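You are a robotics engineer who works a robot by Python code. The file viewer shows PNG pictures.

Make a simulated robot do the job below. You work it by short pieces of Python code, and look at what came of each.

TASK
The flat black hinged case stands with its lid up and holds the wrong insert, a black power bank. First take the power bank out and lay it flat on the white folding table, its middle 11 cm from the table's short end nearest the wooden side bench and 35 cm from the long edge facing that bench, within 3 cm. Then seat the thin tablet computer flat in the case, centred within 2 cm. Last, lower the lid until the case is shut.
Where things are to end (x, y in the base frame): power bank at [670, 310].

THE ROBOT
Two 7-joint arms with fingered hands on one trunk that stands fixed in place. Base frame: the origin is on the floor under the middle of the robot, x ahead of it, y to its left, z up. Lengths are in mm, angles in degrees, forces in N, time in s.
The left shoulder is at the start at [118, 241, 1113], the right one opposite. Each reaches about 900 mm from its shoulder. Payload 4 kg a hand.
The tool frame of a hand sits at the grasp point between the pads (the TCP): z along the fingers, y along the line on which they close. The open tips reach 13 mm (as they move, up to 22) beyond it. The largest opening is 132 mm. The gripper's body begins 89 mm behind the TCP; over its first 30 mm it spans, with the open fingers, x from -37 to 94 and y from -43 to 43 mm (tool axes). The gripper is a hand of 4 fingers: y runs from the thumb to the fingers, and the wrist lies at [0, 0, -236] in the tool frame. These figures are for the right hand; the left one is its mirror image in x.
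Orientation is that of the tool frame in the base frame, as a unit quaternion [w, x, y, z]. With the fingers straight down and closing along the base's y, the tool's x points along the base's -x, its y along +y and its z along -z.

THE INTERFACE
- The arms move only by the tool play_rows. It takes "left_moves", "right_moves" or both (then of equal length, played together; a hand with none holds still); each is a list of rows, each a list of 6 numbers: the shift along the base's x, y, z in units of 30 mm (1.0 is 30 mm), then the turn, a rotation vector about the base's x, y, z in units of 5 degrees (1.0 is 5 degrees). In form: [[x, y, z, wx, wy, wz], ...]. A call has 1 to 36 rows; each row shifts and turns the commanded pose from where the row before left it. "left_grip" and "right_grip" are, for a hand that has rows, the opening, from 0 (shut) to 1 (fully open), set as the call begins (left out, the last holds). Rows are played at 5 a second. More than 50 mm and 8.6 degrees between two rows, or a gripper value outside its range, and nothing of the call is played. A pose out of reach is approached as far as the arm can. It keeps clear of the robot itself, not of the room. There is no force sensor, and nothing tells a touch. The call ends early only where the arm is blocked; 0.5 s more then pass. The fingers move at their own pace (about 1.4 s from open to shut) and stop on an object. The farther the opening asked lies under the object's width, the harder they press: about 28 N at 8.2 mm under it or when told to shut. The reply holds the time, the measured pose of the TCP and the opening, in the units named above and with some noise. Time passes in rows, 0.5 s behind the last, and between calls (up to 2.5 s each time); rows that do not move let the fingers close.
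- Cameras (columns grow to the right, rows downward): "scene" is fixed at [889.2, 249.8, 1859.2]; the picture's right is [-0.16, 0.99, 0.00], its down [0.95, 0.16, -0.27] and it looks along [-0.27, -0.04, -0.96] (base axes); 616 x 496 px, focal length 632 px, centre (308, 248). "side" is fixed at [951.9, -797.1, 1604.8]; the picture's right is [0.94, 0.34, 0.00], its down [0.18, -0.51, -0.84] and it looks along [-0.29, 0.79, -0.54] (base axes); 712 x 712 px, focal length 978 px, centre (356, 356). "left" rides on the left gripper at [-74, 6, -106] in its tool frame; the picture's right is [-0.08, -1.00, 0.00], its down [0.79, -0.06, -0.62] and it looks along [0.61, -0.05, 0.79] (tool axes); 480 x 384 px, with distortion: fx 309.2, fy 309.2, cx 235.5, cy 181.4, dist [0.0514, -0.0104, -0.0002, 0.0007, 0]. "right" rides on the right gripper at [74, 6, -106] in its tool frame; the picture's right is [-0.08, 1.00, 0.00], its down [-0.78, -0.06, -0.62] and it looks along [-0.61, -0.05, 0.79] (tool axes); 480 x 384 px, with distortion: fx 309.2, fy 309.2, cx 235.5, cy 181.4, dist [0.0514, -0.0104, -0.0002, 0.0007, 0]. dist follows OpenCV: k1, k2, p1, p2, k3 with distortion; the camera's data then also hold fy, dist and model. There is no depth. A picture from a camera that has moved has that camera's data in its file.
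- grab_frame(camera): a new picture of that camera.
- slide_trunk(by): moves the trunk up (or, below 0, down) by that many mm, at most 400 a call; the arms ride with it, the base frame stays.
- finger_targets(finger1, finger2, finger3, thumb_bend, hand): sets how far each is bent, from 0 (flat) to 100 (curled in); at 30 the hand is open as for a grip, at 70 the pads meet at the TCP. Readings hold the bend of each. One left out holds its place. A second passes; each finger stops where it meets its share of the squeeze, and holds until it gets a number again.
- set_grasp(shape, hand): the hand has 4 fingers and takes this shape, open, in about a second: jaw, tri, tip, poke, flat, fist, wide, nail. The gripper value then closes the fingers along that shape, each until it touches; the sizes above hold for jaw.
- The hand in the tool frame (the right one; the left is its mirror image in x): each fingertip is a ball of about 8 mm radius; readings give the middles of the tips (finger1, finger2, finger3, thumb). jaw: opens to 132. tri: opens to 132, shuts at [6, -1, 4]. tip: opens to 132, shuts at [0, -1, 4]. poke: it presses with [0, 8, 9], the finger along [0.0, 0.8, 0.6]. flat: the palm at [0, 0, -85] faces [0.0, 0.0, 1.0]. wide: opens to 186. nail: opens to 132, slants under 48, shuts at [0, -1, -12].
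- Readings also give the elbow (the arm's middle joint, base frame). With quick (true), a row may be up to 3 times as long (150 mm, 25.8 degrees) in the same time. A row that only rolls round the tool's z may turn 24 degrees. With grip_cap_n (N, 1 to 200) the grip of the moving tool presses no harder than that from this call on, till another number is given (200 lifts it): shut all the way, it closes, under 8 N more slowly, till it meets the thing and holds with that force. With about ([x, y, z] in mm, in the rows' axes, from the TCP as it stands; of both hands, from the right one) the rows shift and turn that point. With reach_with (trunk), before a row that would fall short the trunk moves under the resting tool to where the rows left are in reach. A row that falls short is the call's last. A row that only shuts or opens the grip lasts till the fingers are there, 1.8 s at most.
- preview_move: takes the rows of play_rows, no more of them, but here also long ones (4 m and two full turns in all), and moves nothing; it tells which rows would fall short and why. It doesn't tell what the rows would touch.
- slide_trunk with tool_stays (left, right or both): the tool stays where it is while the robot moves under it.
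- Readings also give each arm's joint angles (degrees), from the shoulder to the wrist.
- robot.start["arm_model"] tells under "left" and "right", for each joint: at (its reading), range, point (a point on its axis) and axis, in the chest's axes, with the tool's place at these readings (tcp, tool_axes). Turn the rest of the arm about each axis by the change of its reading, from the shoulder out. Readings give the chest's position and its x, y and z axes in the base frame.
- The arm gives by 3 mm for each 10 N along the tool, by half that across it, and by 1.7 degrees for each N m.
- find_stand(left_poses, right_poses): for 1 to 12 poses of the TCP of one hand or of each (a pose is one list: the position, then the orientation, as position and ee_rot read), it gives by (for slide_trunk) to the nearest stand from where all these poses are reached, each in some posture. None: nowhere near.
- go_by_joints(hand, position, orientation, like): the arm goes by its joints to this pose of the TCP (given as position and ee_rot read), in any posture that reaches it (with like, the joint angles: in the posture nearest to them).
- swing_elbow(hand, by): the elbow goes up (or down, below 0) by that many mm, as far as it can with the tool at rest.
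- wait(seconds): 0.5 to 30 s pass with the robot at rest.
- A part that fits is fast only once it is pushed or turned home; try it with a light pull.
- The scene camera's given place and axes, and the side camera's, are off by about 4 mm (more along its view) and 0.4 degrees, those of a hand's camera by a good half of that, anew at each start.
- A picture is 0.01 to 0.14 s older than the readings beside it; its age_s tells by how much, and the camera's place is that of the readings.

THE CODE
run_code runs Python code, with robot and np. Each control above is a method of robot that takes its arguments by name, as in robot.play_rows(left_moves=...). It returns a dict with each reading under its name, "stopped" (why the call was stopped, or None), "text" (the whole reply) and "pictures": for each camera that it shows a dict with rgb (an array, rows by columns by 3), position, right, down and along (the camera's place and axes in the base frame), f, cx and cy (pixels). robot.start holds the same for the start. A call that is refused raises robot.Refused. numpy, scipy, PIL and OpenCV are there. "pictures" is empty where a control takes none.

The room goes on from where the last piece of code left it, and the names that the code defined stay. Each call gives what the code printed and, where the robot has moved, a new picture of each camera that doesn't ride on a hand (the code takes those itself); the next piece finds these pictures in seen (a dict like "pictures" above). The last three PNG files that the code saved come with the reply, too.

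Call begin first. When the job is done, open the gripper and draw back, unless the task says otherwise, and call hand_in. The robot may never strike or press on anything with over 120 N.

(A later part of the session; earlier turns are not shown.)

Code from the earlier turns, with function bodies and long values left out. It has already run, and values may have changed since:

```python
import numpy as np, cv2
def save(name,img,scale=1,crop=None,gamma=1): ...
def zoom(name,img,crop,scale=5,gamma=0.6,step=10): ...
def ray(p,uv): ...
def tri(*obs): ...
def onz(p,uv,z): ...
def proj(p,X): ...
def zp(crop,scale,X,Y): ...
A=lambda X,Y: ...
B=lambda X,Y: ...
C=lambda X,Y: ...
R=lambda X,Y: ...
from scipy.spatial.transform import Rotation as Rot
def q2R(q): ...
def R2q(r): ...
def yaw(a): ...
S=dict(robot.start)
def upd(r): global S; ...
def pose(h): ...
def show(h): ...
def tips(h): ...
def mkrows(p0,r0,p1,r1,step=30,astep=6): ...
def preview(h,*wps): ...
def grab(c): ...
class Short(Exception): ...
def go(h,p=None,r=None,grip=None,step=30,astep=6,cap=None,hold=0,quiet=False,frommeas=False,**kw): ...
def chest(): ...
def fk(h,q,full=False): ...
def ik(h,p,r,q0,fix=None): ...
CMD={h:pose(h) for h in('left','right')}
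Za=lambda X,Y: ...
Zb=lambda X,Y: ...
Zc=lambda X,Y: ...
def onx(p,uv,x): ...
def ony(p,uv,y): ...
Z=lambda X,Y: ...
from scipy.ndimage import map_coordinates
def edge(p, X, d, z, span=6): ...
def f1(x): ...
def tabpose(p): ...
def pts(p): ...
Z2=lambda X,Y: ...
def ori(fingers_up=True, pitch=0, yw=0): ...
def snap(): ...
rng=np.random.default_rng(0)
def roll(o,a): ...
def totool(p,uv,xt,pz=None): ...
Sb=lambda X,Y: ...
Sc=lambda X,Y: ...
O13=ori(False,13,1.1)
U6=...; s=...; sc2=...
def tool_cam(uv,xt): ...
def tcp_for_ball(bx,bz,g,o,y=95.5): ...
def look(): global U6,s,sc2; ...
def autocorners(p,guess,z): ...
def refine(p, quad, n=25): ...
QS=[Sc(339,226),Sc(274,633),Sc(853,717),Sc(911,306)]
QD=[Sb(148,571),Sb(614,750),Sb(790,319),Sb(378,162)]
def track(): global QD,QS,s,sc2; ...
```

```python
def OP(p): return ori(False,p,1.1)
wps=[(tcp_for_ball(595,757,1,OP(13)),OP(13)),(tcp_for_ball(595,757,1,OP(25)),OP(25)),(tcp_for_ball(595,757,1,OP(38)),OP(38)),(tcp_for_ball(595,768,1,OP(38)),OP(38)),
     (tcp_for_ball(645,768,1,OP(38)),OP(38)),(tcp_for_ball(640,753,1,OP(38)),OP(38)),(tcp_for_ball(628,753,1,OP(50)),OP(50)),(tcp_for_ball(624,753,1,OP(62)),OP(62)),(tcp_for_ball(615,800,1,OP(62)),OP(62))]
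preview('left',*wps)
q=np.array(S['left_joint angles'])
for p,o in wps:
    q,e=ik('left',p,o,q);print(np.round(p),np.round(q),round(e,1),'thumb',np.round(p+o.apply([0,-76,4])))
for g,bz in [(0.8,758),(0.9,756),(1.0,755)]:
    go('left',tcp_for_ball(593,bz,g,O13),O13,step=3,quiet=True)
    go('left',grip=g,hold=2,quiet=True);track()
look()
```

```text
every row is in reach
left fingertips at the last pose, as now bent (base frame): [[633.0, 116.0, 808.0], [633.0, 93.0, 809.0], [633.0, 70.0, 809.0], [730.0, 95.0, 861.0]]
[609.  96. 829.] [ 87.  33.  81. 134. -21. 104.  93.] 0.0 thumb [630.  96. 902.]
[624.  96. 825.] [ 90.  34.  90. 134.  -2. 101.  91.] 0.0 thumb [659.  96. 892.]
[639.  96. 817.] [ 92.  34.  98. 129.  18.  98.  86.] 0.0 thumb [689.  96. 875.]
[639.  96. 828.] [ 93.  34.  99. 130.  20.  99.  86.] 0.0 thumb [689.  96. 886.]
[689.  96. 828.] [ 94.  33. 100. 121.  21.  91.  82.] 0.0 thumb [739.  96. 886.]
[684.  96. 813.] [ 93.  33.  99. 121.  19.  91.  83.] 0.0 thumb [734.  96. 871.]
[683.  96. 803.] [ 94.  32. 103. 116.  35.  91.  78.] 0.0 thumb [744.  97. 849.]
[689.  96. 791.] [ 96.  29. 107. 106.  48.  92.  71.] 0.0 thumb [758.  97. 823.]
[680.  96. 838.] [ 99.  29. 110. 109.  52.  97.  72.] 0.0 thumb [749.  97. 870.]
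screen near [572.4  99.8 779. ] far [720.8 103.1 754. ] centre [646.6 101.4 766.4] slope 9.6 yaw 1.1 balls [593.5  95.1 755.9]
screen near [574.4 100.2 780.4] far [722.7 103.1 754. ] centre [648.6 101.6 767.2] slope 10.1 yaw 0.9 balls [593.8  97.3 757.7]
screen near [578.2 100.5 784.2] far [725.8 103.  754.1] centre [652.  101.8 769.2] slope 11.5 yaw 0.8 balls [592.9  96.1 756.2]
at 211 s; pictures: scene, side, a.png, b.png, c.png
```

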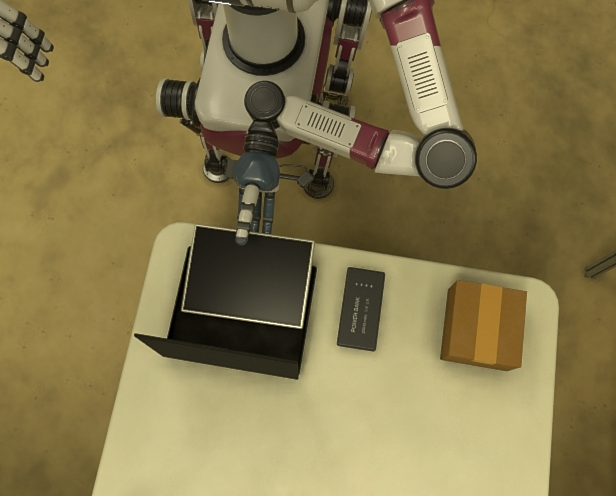

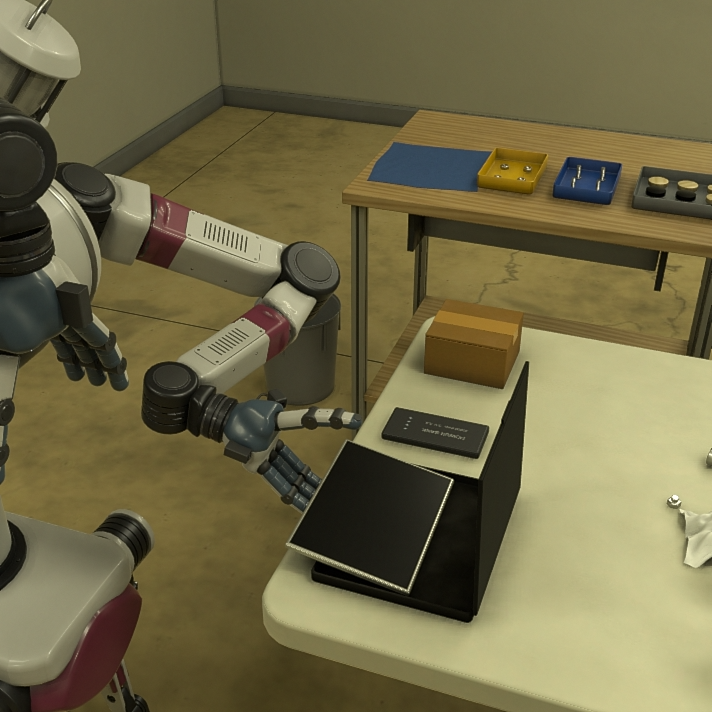

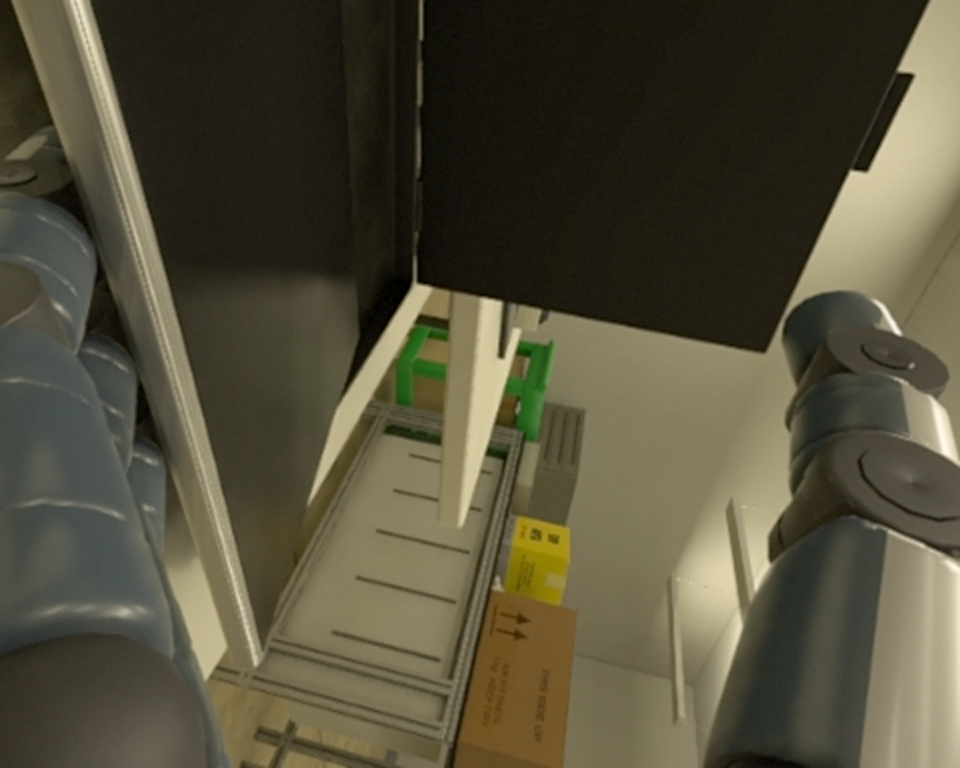

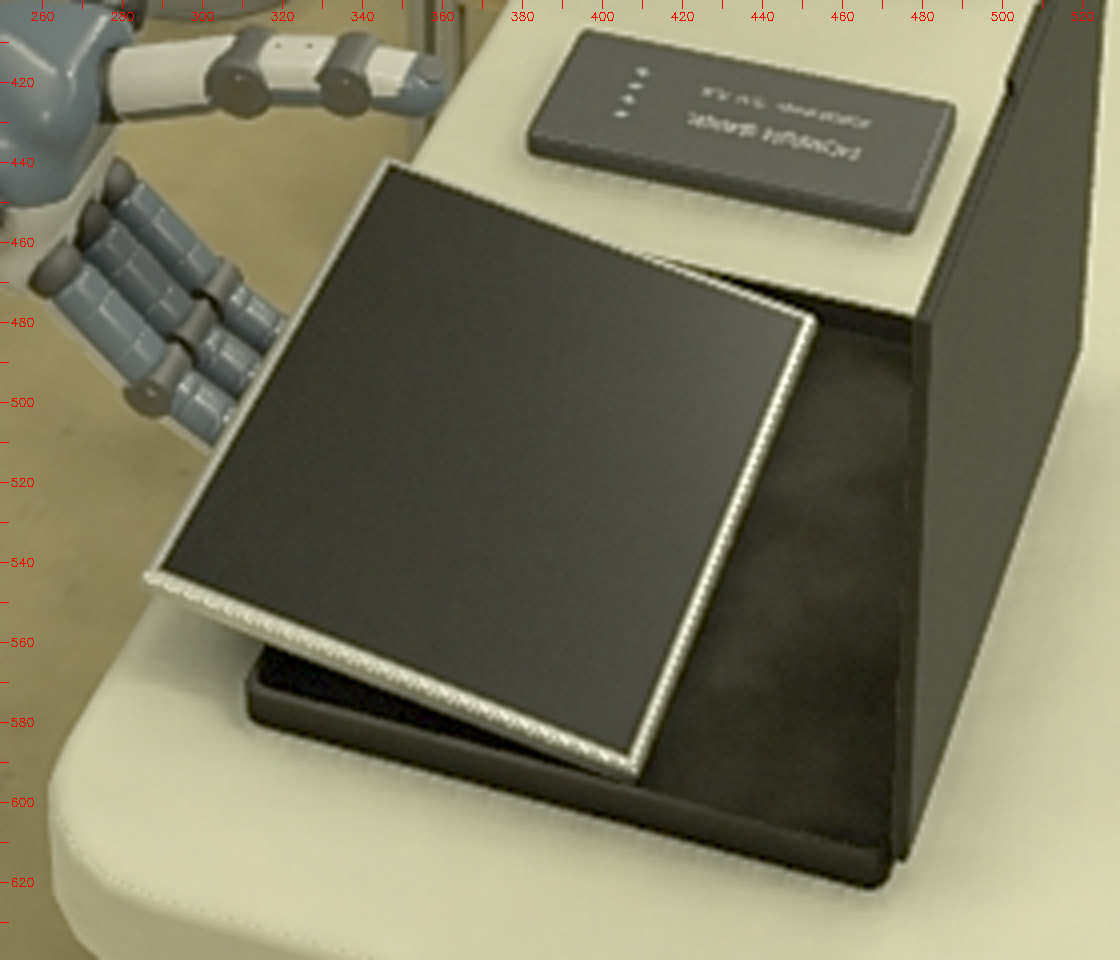

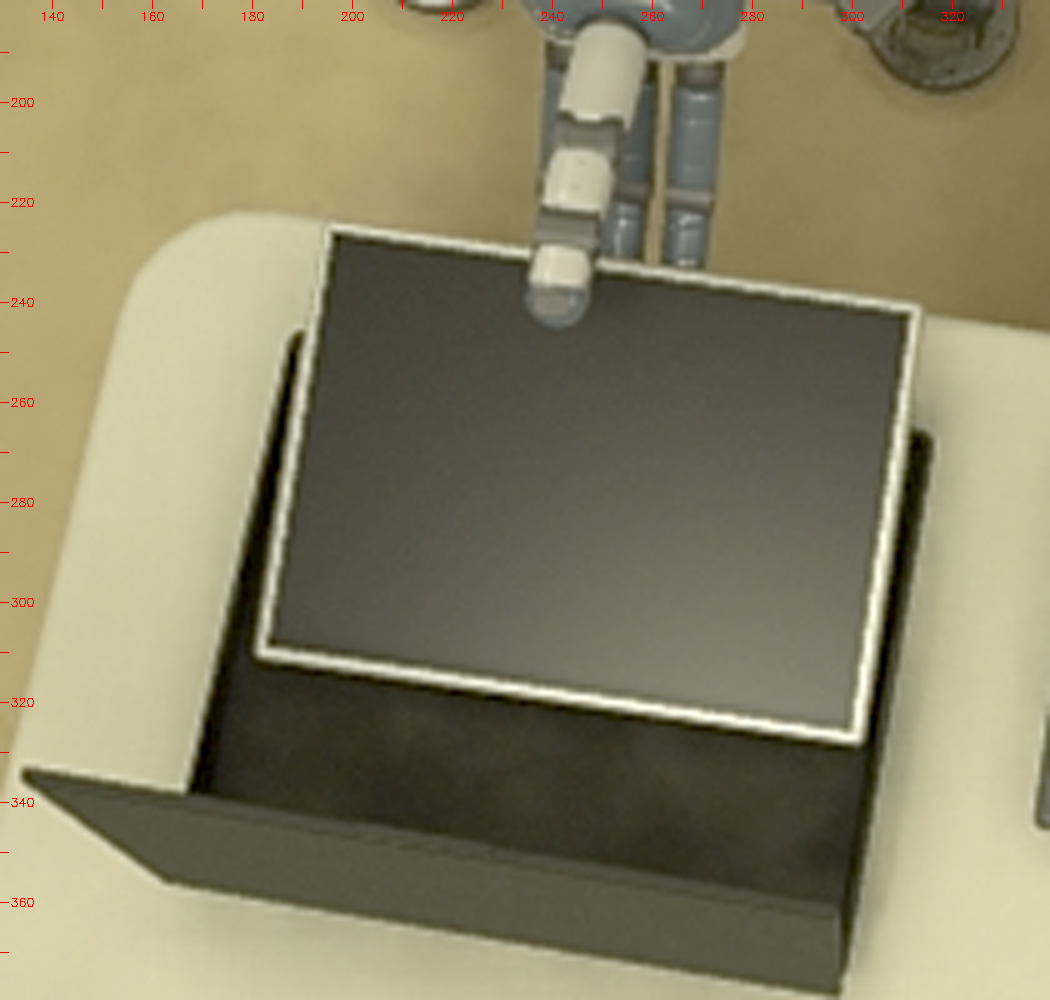

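```python
def goball(bx,bz,p,step=2.5,astep=1.5,g=1):
    o=OP(p);tp=tcp_for_ball(bx,bz,g,o)
    # split so the ball stays on its path
    p0,r0=CMD['left'];b0=p0+r0.apply([0,8+66*g,5]);b1=tp+o.apply([0,8+66*g,5])
    w=(o*r0.inv()).as_rotvec(degrees=True)
    n=int(max(1,np.ceil(np.linalg.norm(b1-b0)/step),np.ceil(np.linalg.norm(w)/astep)))
    rows=[];pp=p0
    for i in range(1,n+1):
        ri=Rot.from_rotvec(w*i/n,degrees=True)*r0;pi=b0+(b1-b0)*i/n-ri.apply([0,8+66*g,5])
        rows.append([float(x) for x in list((pi-pp)/30)+list(w/n/5)]);pp=pi
    assert n<=35
    res=upd(robot.play_rows(left_moves=rows+[[0]*6]))
    if res['stopped'] or 'out of reach' in res['text'] or 'short' in res['text'] or 'block' in res['text']:
        print(res['text']);CMD['left']=pose('left');raise Short()
    CMD['left']=(tp,o)
for bx,bz,p in [(591,754,19),(589,753.5,25),(586,753.5,30)]:
    goball(bx,bz,p);track()
look()
```

```text
screen near [579.4  99.8 783.1] far [727.  103.2 754. ] centre [653.2 101.4 768.5] slope 11.2 yaw 1.1 balls [589.4  95.6 755.9]
Traceback (most recent call last):
  File "code50", line 18, in <module>
    goball(bx,bz,p);track()
                    ~~~~~^^
  File "code48", line 33, in track
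    QS=refine(sc2,refine(sc2,QS));QD=refine(s,refine(s,QD))
                                              ~~~~~~^^^^^^
  File "code48", line 19, in refine
    i1,i2=rng.choice(len(P_),2,replace=False);d=P_[i2]-P_[i1];d/=np.linalg.norm(d);m=np.array([-d[1],d[0]])
          ~~~~~~~~~~^^^^^^^^^^^^^^^^^^^^^^^^^
ValueError: a must be a positive integer unless no samples are taken
at 214 s; pictures: scene, side
```

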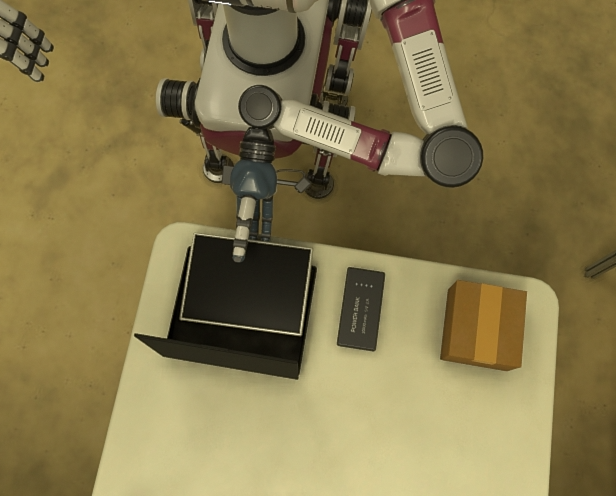

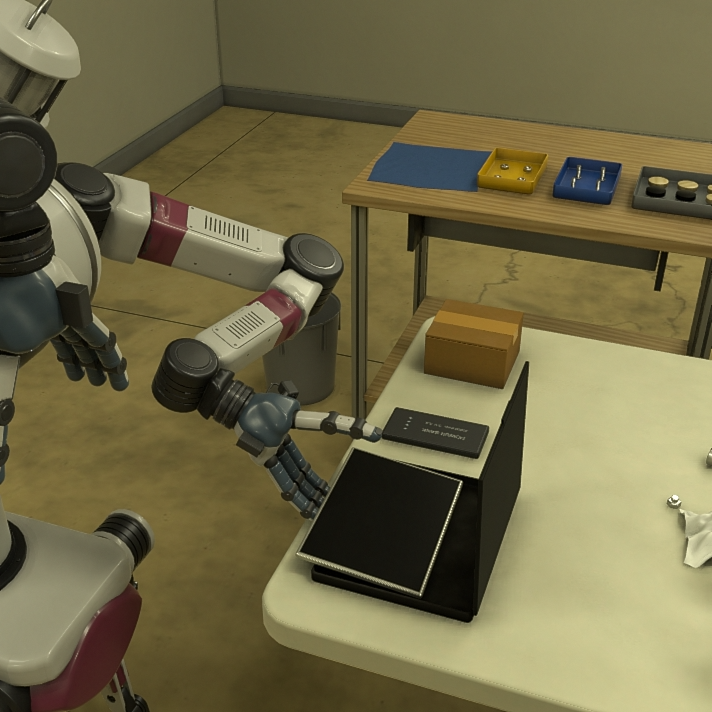

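```python
look()
QS=[(197,237),(182,319),(300,334),(311,251)];QD=[(301,553),(419,591),(459,482),(355,451)]
track();print(tips('left'))
```

```text
screen near [590.2  99.4 774.6] far [739.4 103.8 753.8] centre [664.8 101.6 764.2] slope 7.9 yaw 1.6 balls [589.   95.7 754. ]
[[588.  119.  753.8]
 [589.1  95.4 753.9]
 [589.9  72.6 754.2]
 [650.3  96.1 889.6]]
at 214 s; pictures: a.png, b.png, c.png
```

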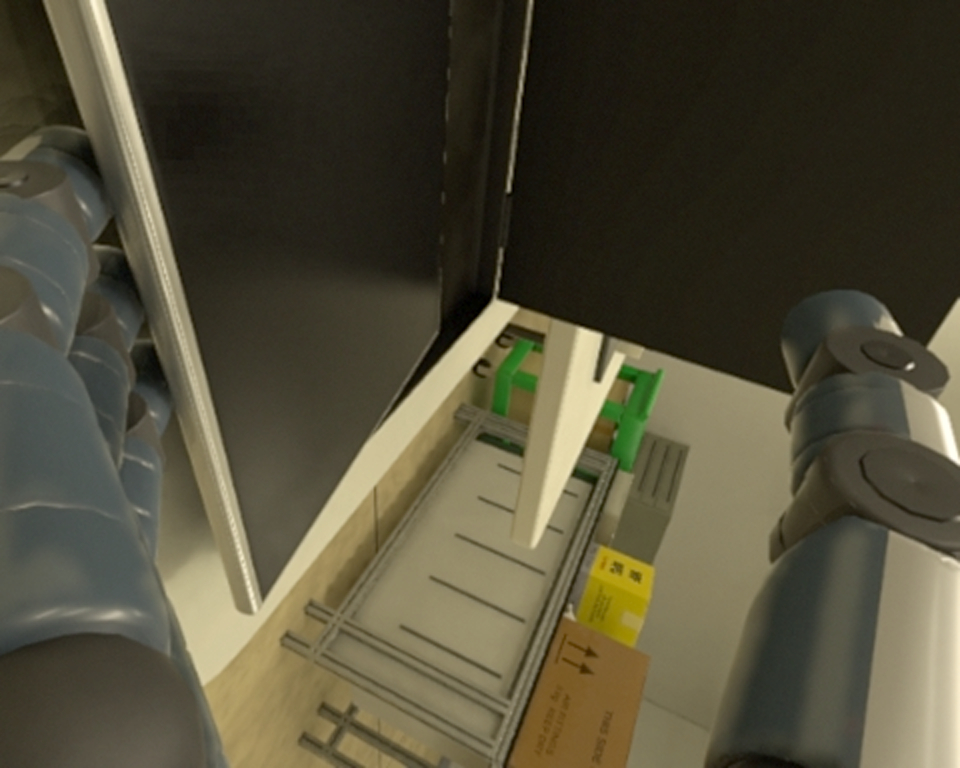

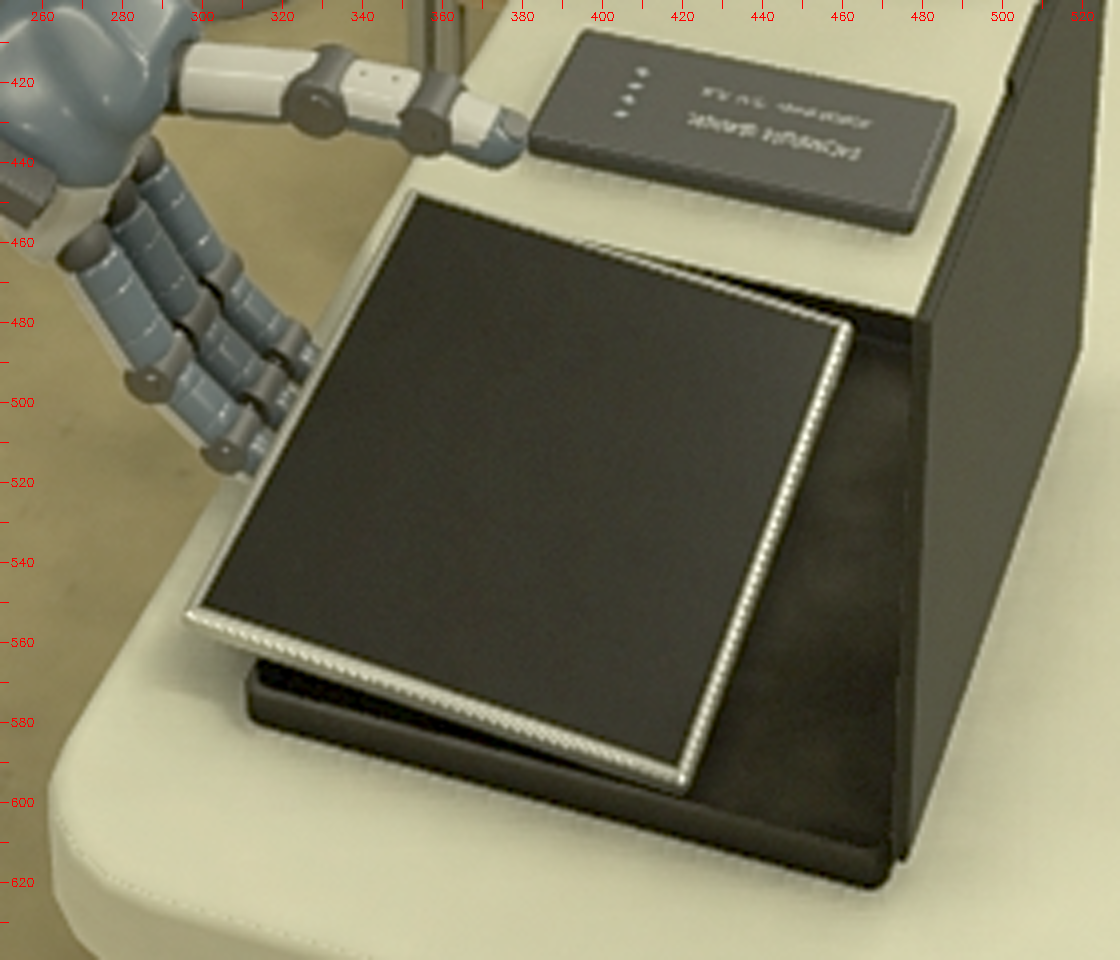

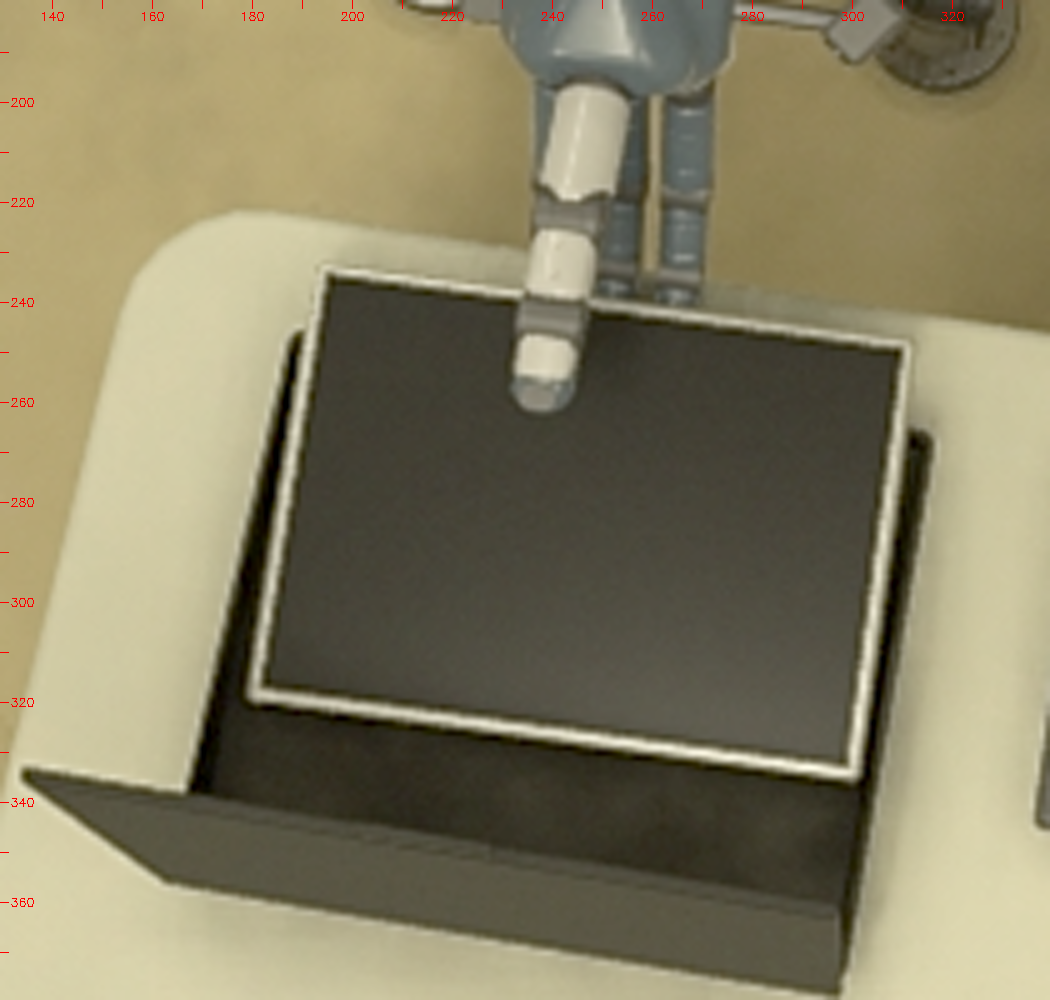

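```python
YW=[1.1];YB=[95.5]
def OP(p): return ori(False,p,YW[0])
def tcp_for_ball(bx,bz,g,o,y=None):
    off=o.apply([0,8+66*g,5]);return np.array([bx-off[0],YB[0],bz-off[2]])+np.array([2,0,-1])
def track(shift=None):
    global QS,QD,s,sc2,C3
    s=grab('side');sc2=grab('scene')
    for sh in ([0] if shift is None else [shift])+[0,6,12,18,-6]:
        try:
            g3=C3+[sh,0,0]
            qs=refine(sc2,refine(sc2,[proj(sc2,x) for x in g3]));qd=refine(s,refine(s,[proj(s,x) for x in g3]))
            c=np.array([tri((s,a),(sc2,b))[0] for a,b in zip(qd,qs)])
            if abs(np.linalg.norm(c[1]-c[0])-150.5)<3 and abs(np.linalg.norm(c[2]-c[3])-150.5)<3: break
        except Exception as e: c=None
    else:
        print('tracker lost');return None
    C3=c
    near=(c[0]+c[3])/2;far=(c[1]+c[2])/2;d=(c[2]+c[3]-c[0]-c[1])
    print('screen near',np.round(near,1),'far',np.round(far,1),'centre',np.round(c.mean(0),1),'slope',round(np.degrees(np.arctan2(near[2]-far[2],far[0]-near[0])),1),'yaw',round(np.degrees(np.arctan2(-d[0],d[1])),1),'balls',np.round(tips('left')[:3].mean(0),1))
    return c
C3=np.array([tri((s,a),(sc2,b))[0] for a,b in zip(QD,QS)])
goball(591,760,24);track(2)
YW[0]=0.4;YB[0]=96.5
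goball(594,766,23);track(3)
YW[0]=-0.2;YB[0]=97.5
goball(606,766,23);track(12)
look()
```

```text
screen near [594.4  99.6 780.2] far [742.8 103.8 754. ] centre [668.6 101.8 767. ] slope 10.0 yaw 1.5 balls [591.2  95.8 760. ]
screen near [598.2 100.5 785.8] far [745.5 104.  754.1] centre [671.8 102.2 769.9] slope 12.1 yaw 1.2 balls [594.2  96.2 767.6]
screen near [609.4 102.2 784.9] far [757.  103.6 754.2] centre [683.2 102.9 769.5] slope 11.8 yaw 0.5 balls [605.7  98.  765.9]
at 218 s; pictures: scene, side, a.png, b.png, c.png
```

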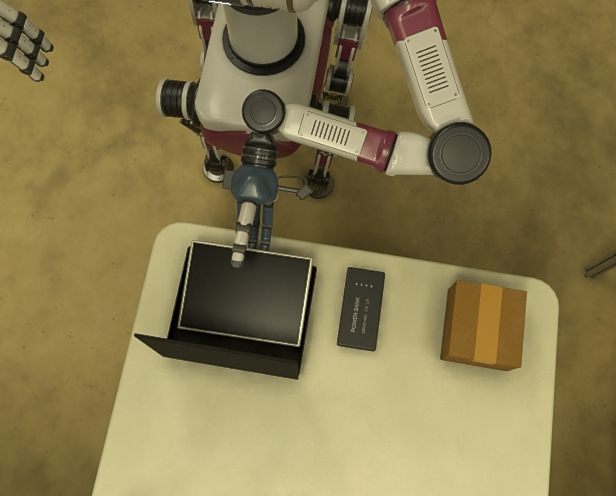

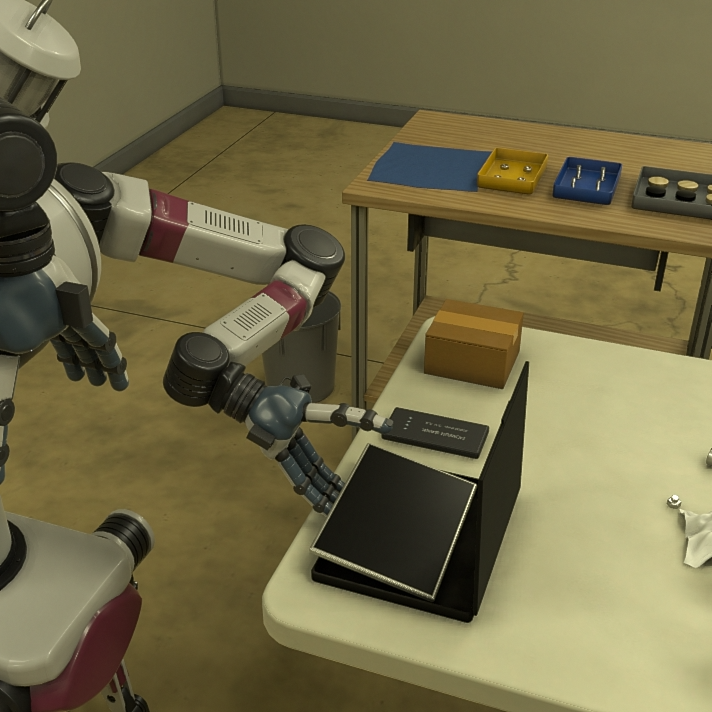

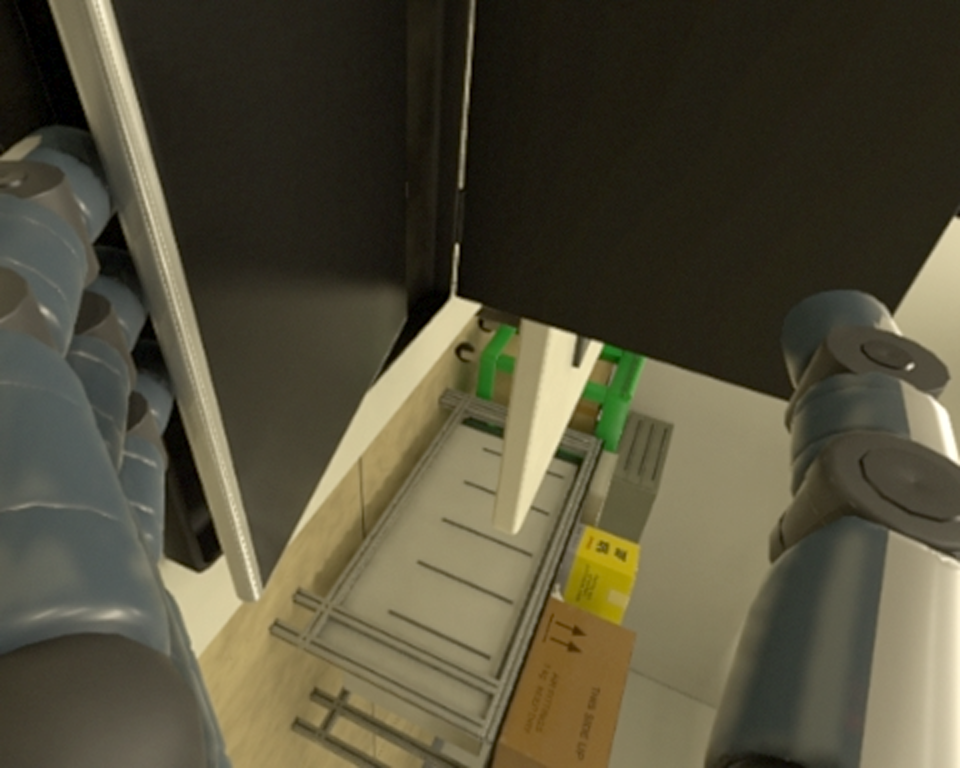

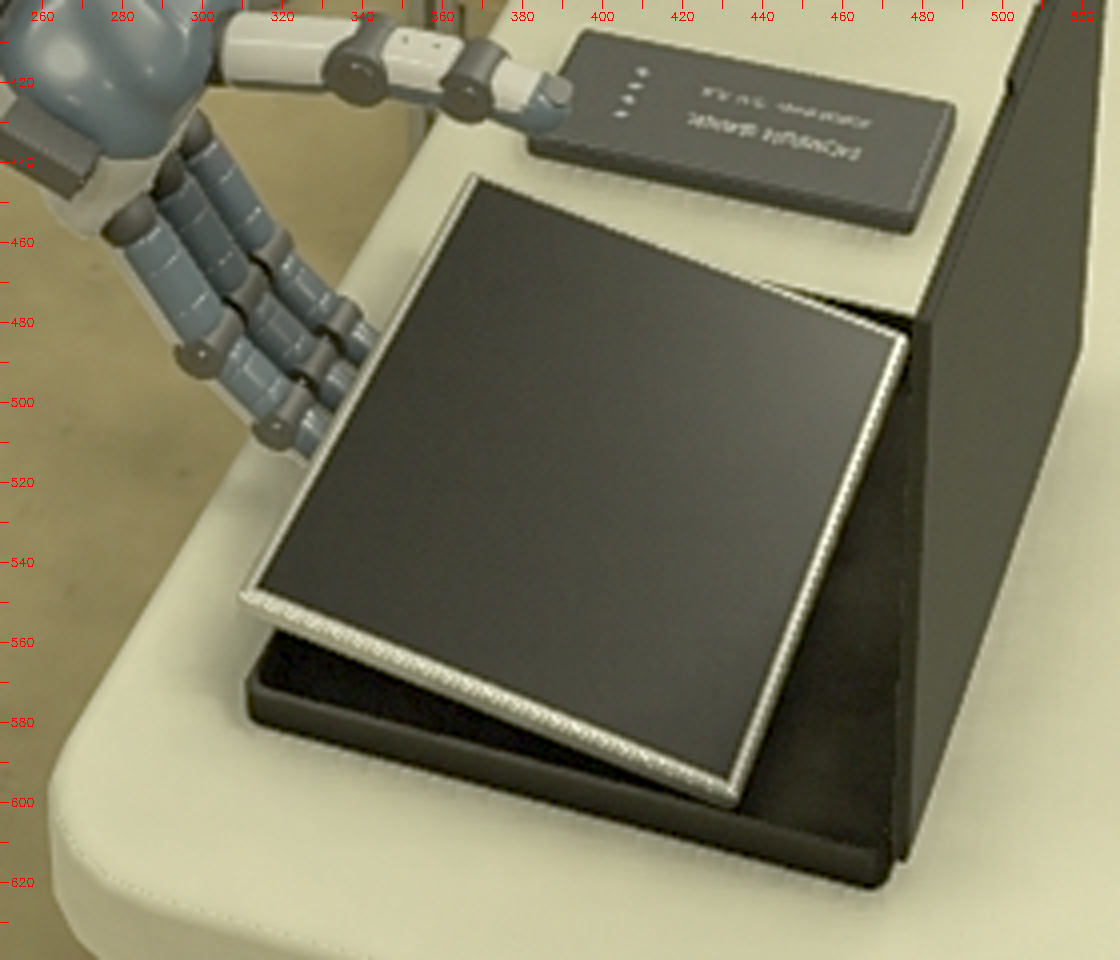

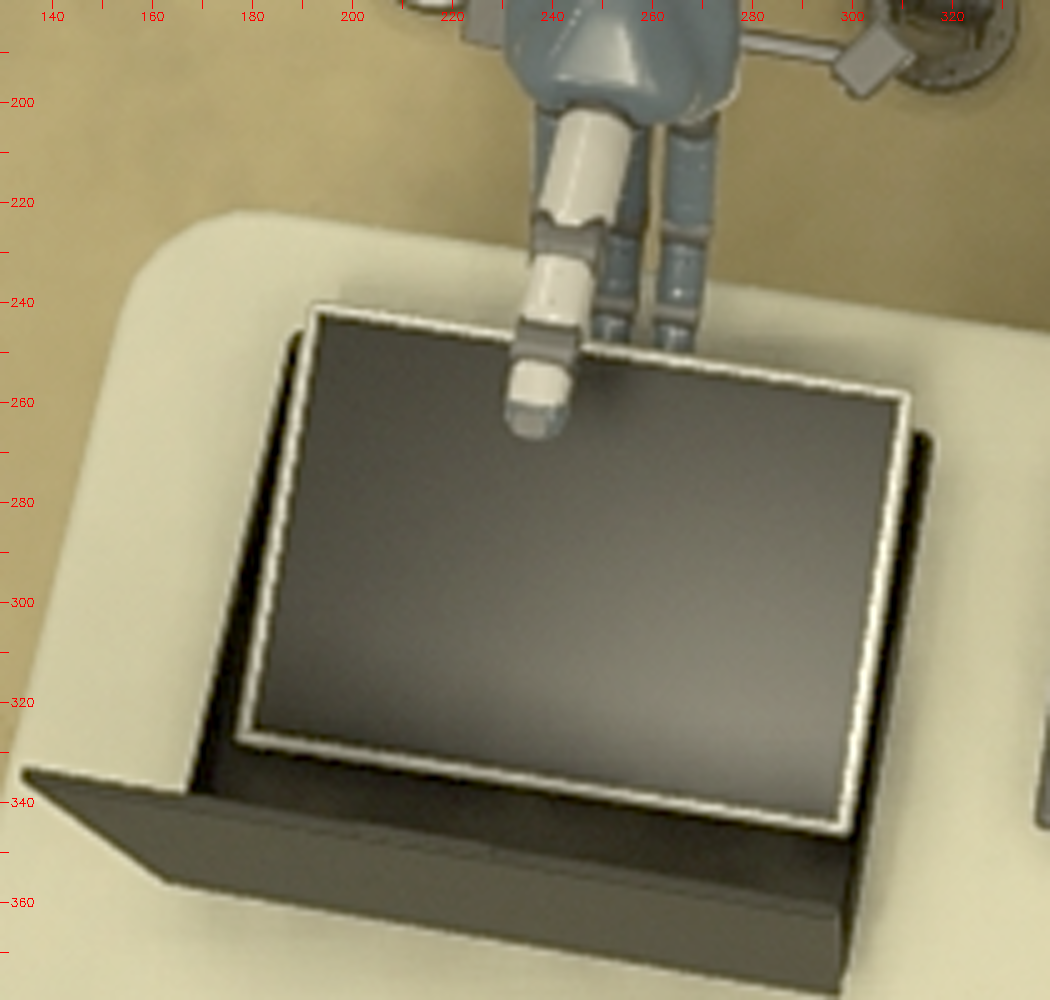

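```python
YB[0]=96.5
goball(616,766,23,step=2);track(10)
goball(624.5,765,23,step=2);track(8)
goball(625,759.5,25,step=1.5);track(0)
print(tips('left'))
look()
```

```text
screen near [620.4 101.3 784.9] far [768.  103.2 754. ] centre [694.2 102.2 769.4] slope 11.8 yaw 0.6 balls [616.1  97.  767.3]
screen near [628.4 101.6 783.4] far [776.2 102.8 754. ] centre [702.3 102.2 768.7] slope 11.3 yaw 0.3 balls [623.3  97.7 765.1]
screen near [631.9 102.1 777.4] far [780.8 102.4 753.9] centre [706.3 102.2 765.6] slope 8.9 yaw -0.0 balls [625.6  98.  760.5]
[[626.  121.5 760.4]
 [626.   97.4 761. ]
 [624.9  75.2 760.2]
 [686.   97.2 894.8]]
at 222 s; pictures: scene, side, a.png, b.png, c.png
```

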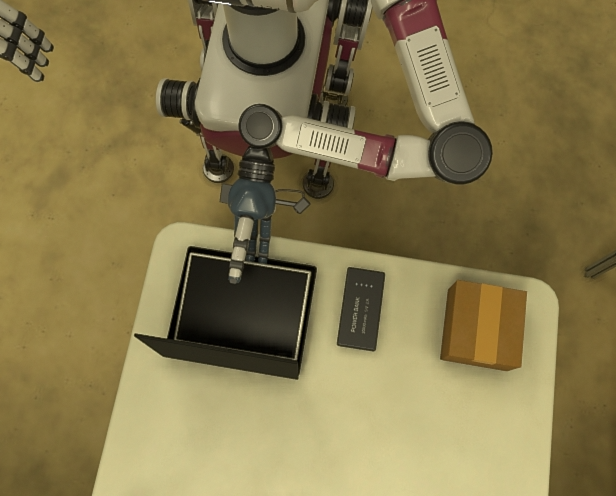

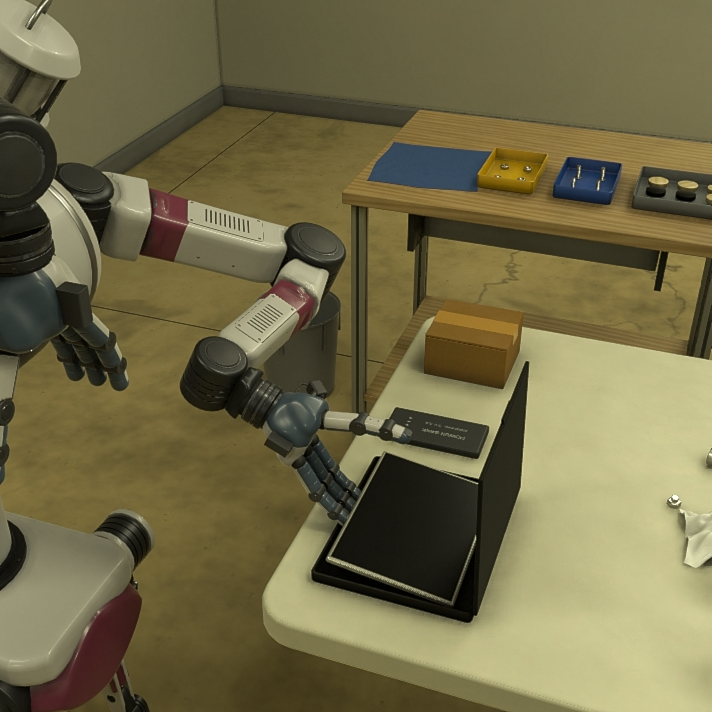

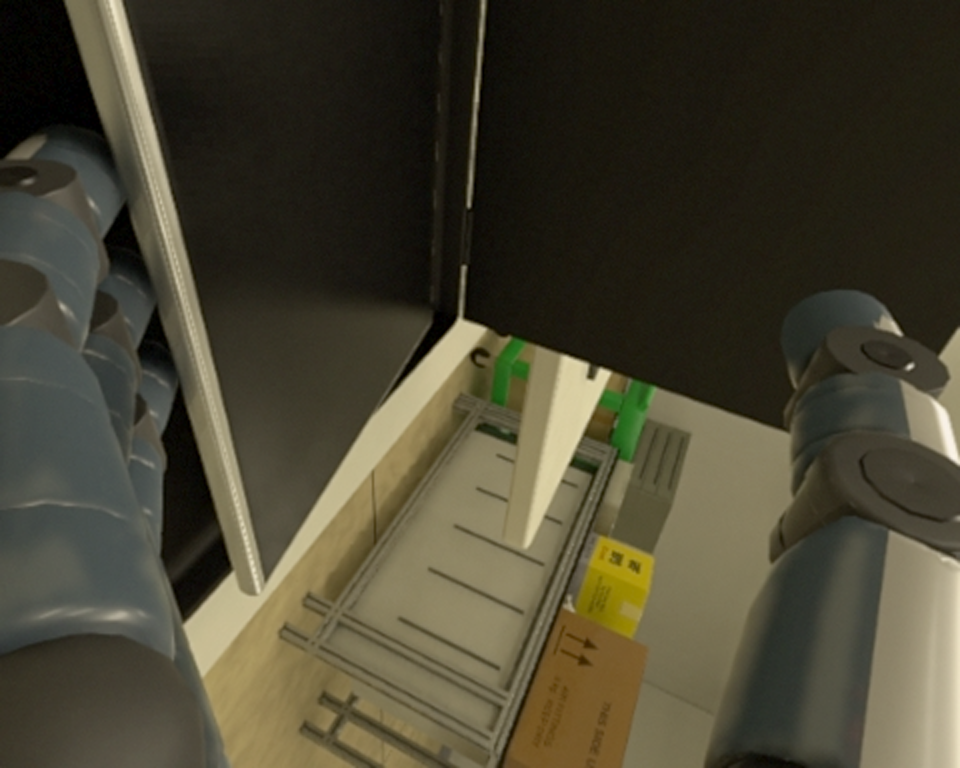

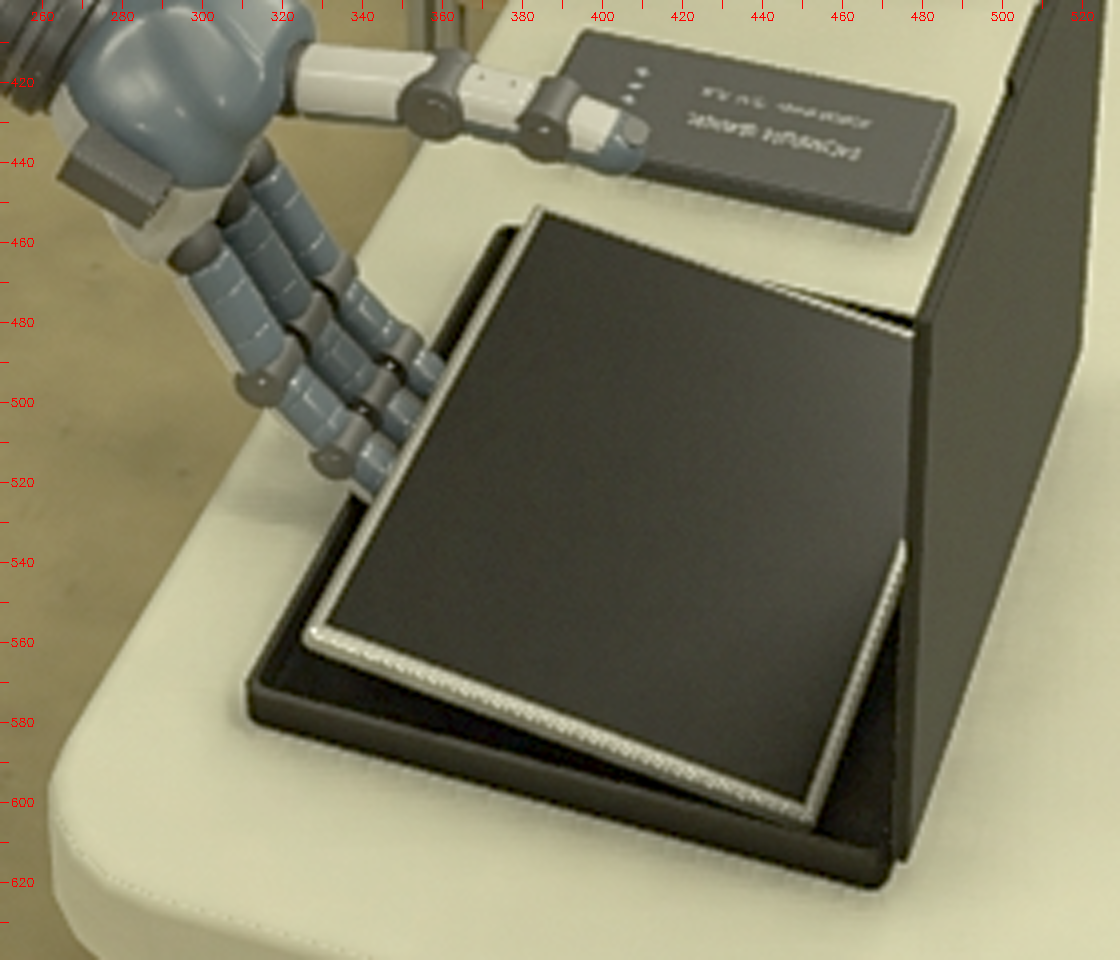

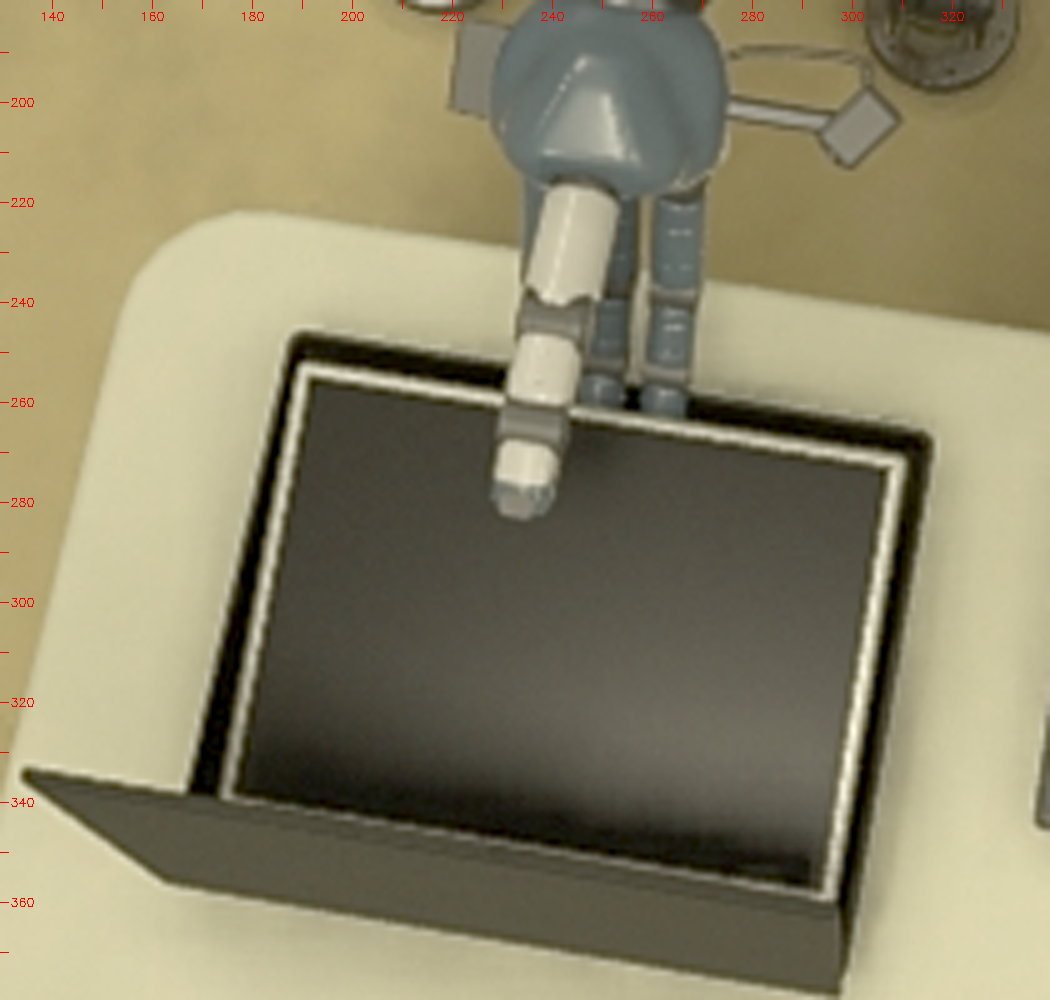

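```python
print(S['left_fingertips'],S['left_bend'])
for bx,bz,p in [(626,757.5,28),(626,756,32),(626,754.7,36)]:
    goball(bx,bz,p,step=1,astep=1.2);track();print('   ',S['left_fingertips'][:3])
look()
```

```text
[[-23.4, 73.2, 6.2], [0.7, 72.5, 6.0], [22.9, 73.7, 5.3], [0.3, -74.1, 3.9]] [30.0, 30.0, 30.0, 31.0]
tracker lost
    [[-23.5, 74.2, 5.0], [0.0, 73.7, 4.8], [22.9, 73.7, 5.3]]
tracker lost
    [[-23.5, 74.2, 5.0], [0.0, 73.7, 4.8], [22.4, 74.1, 5.9]]
tracker lost
    [[-23.1, 73.6, 5.3], [-0.5, 73.4, 4.3], [23.3, 74.0, 5.0]]
at 227 s; pictures: scene, side, a.png, b.png, c.png
```

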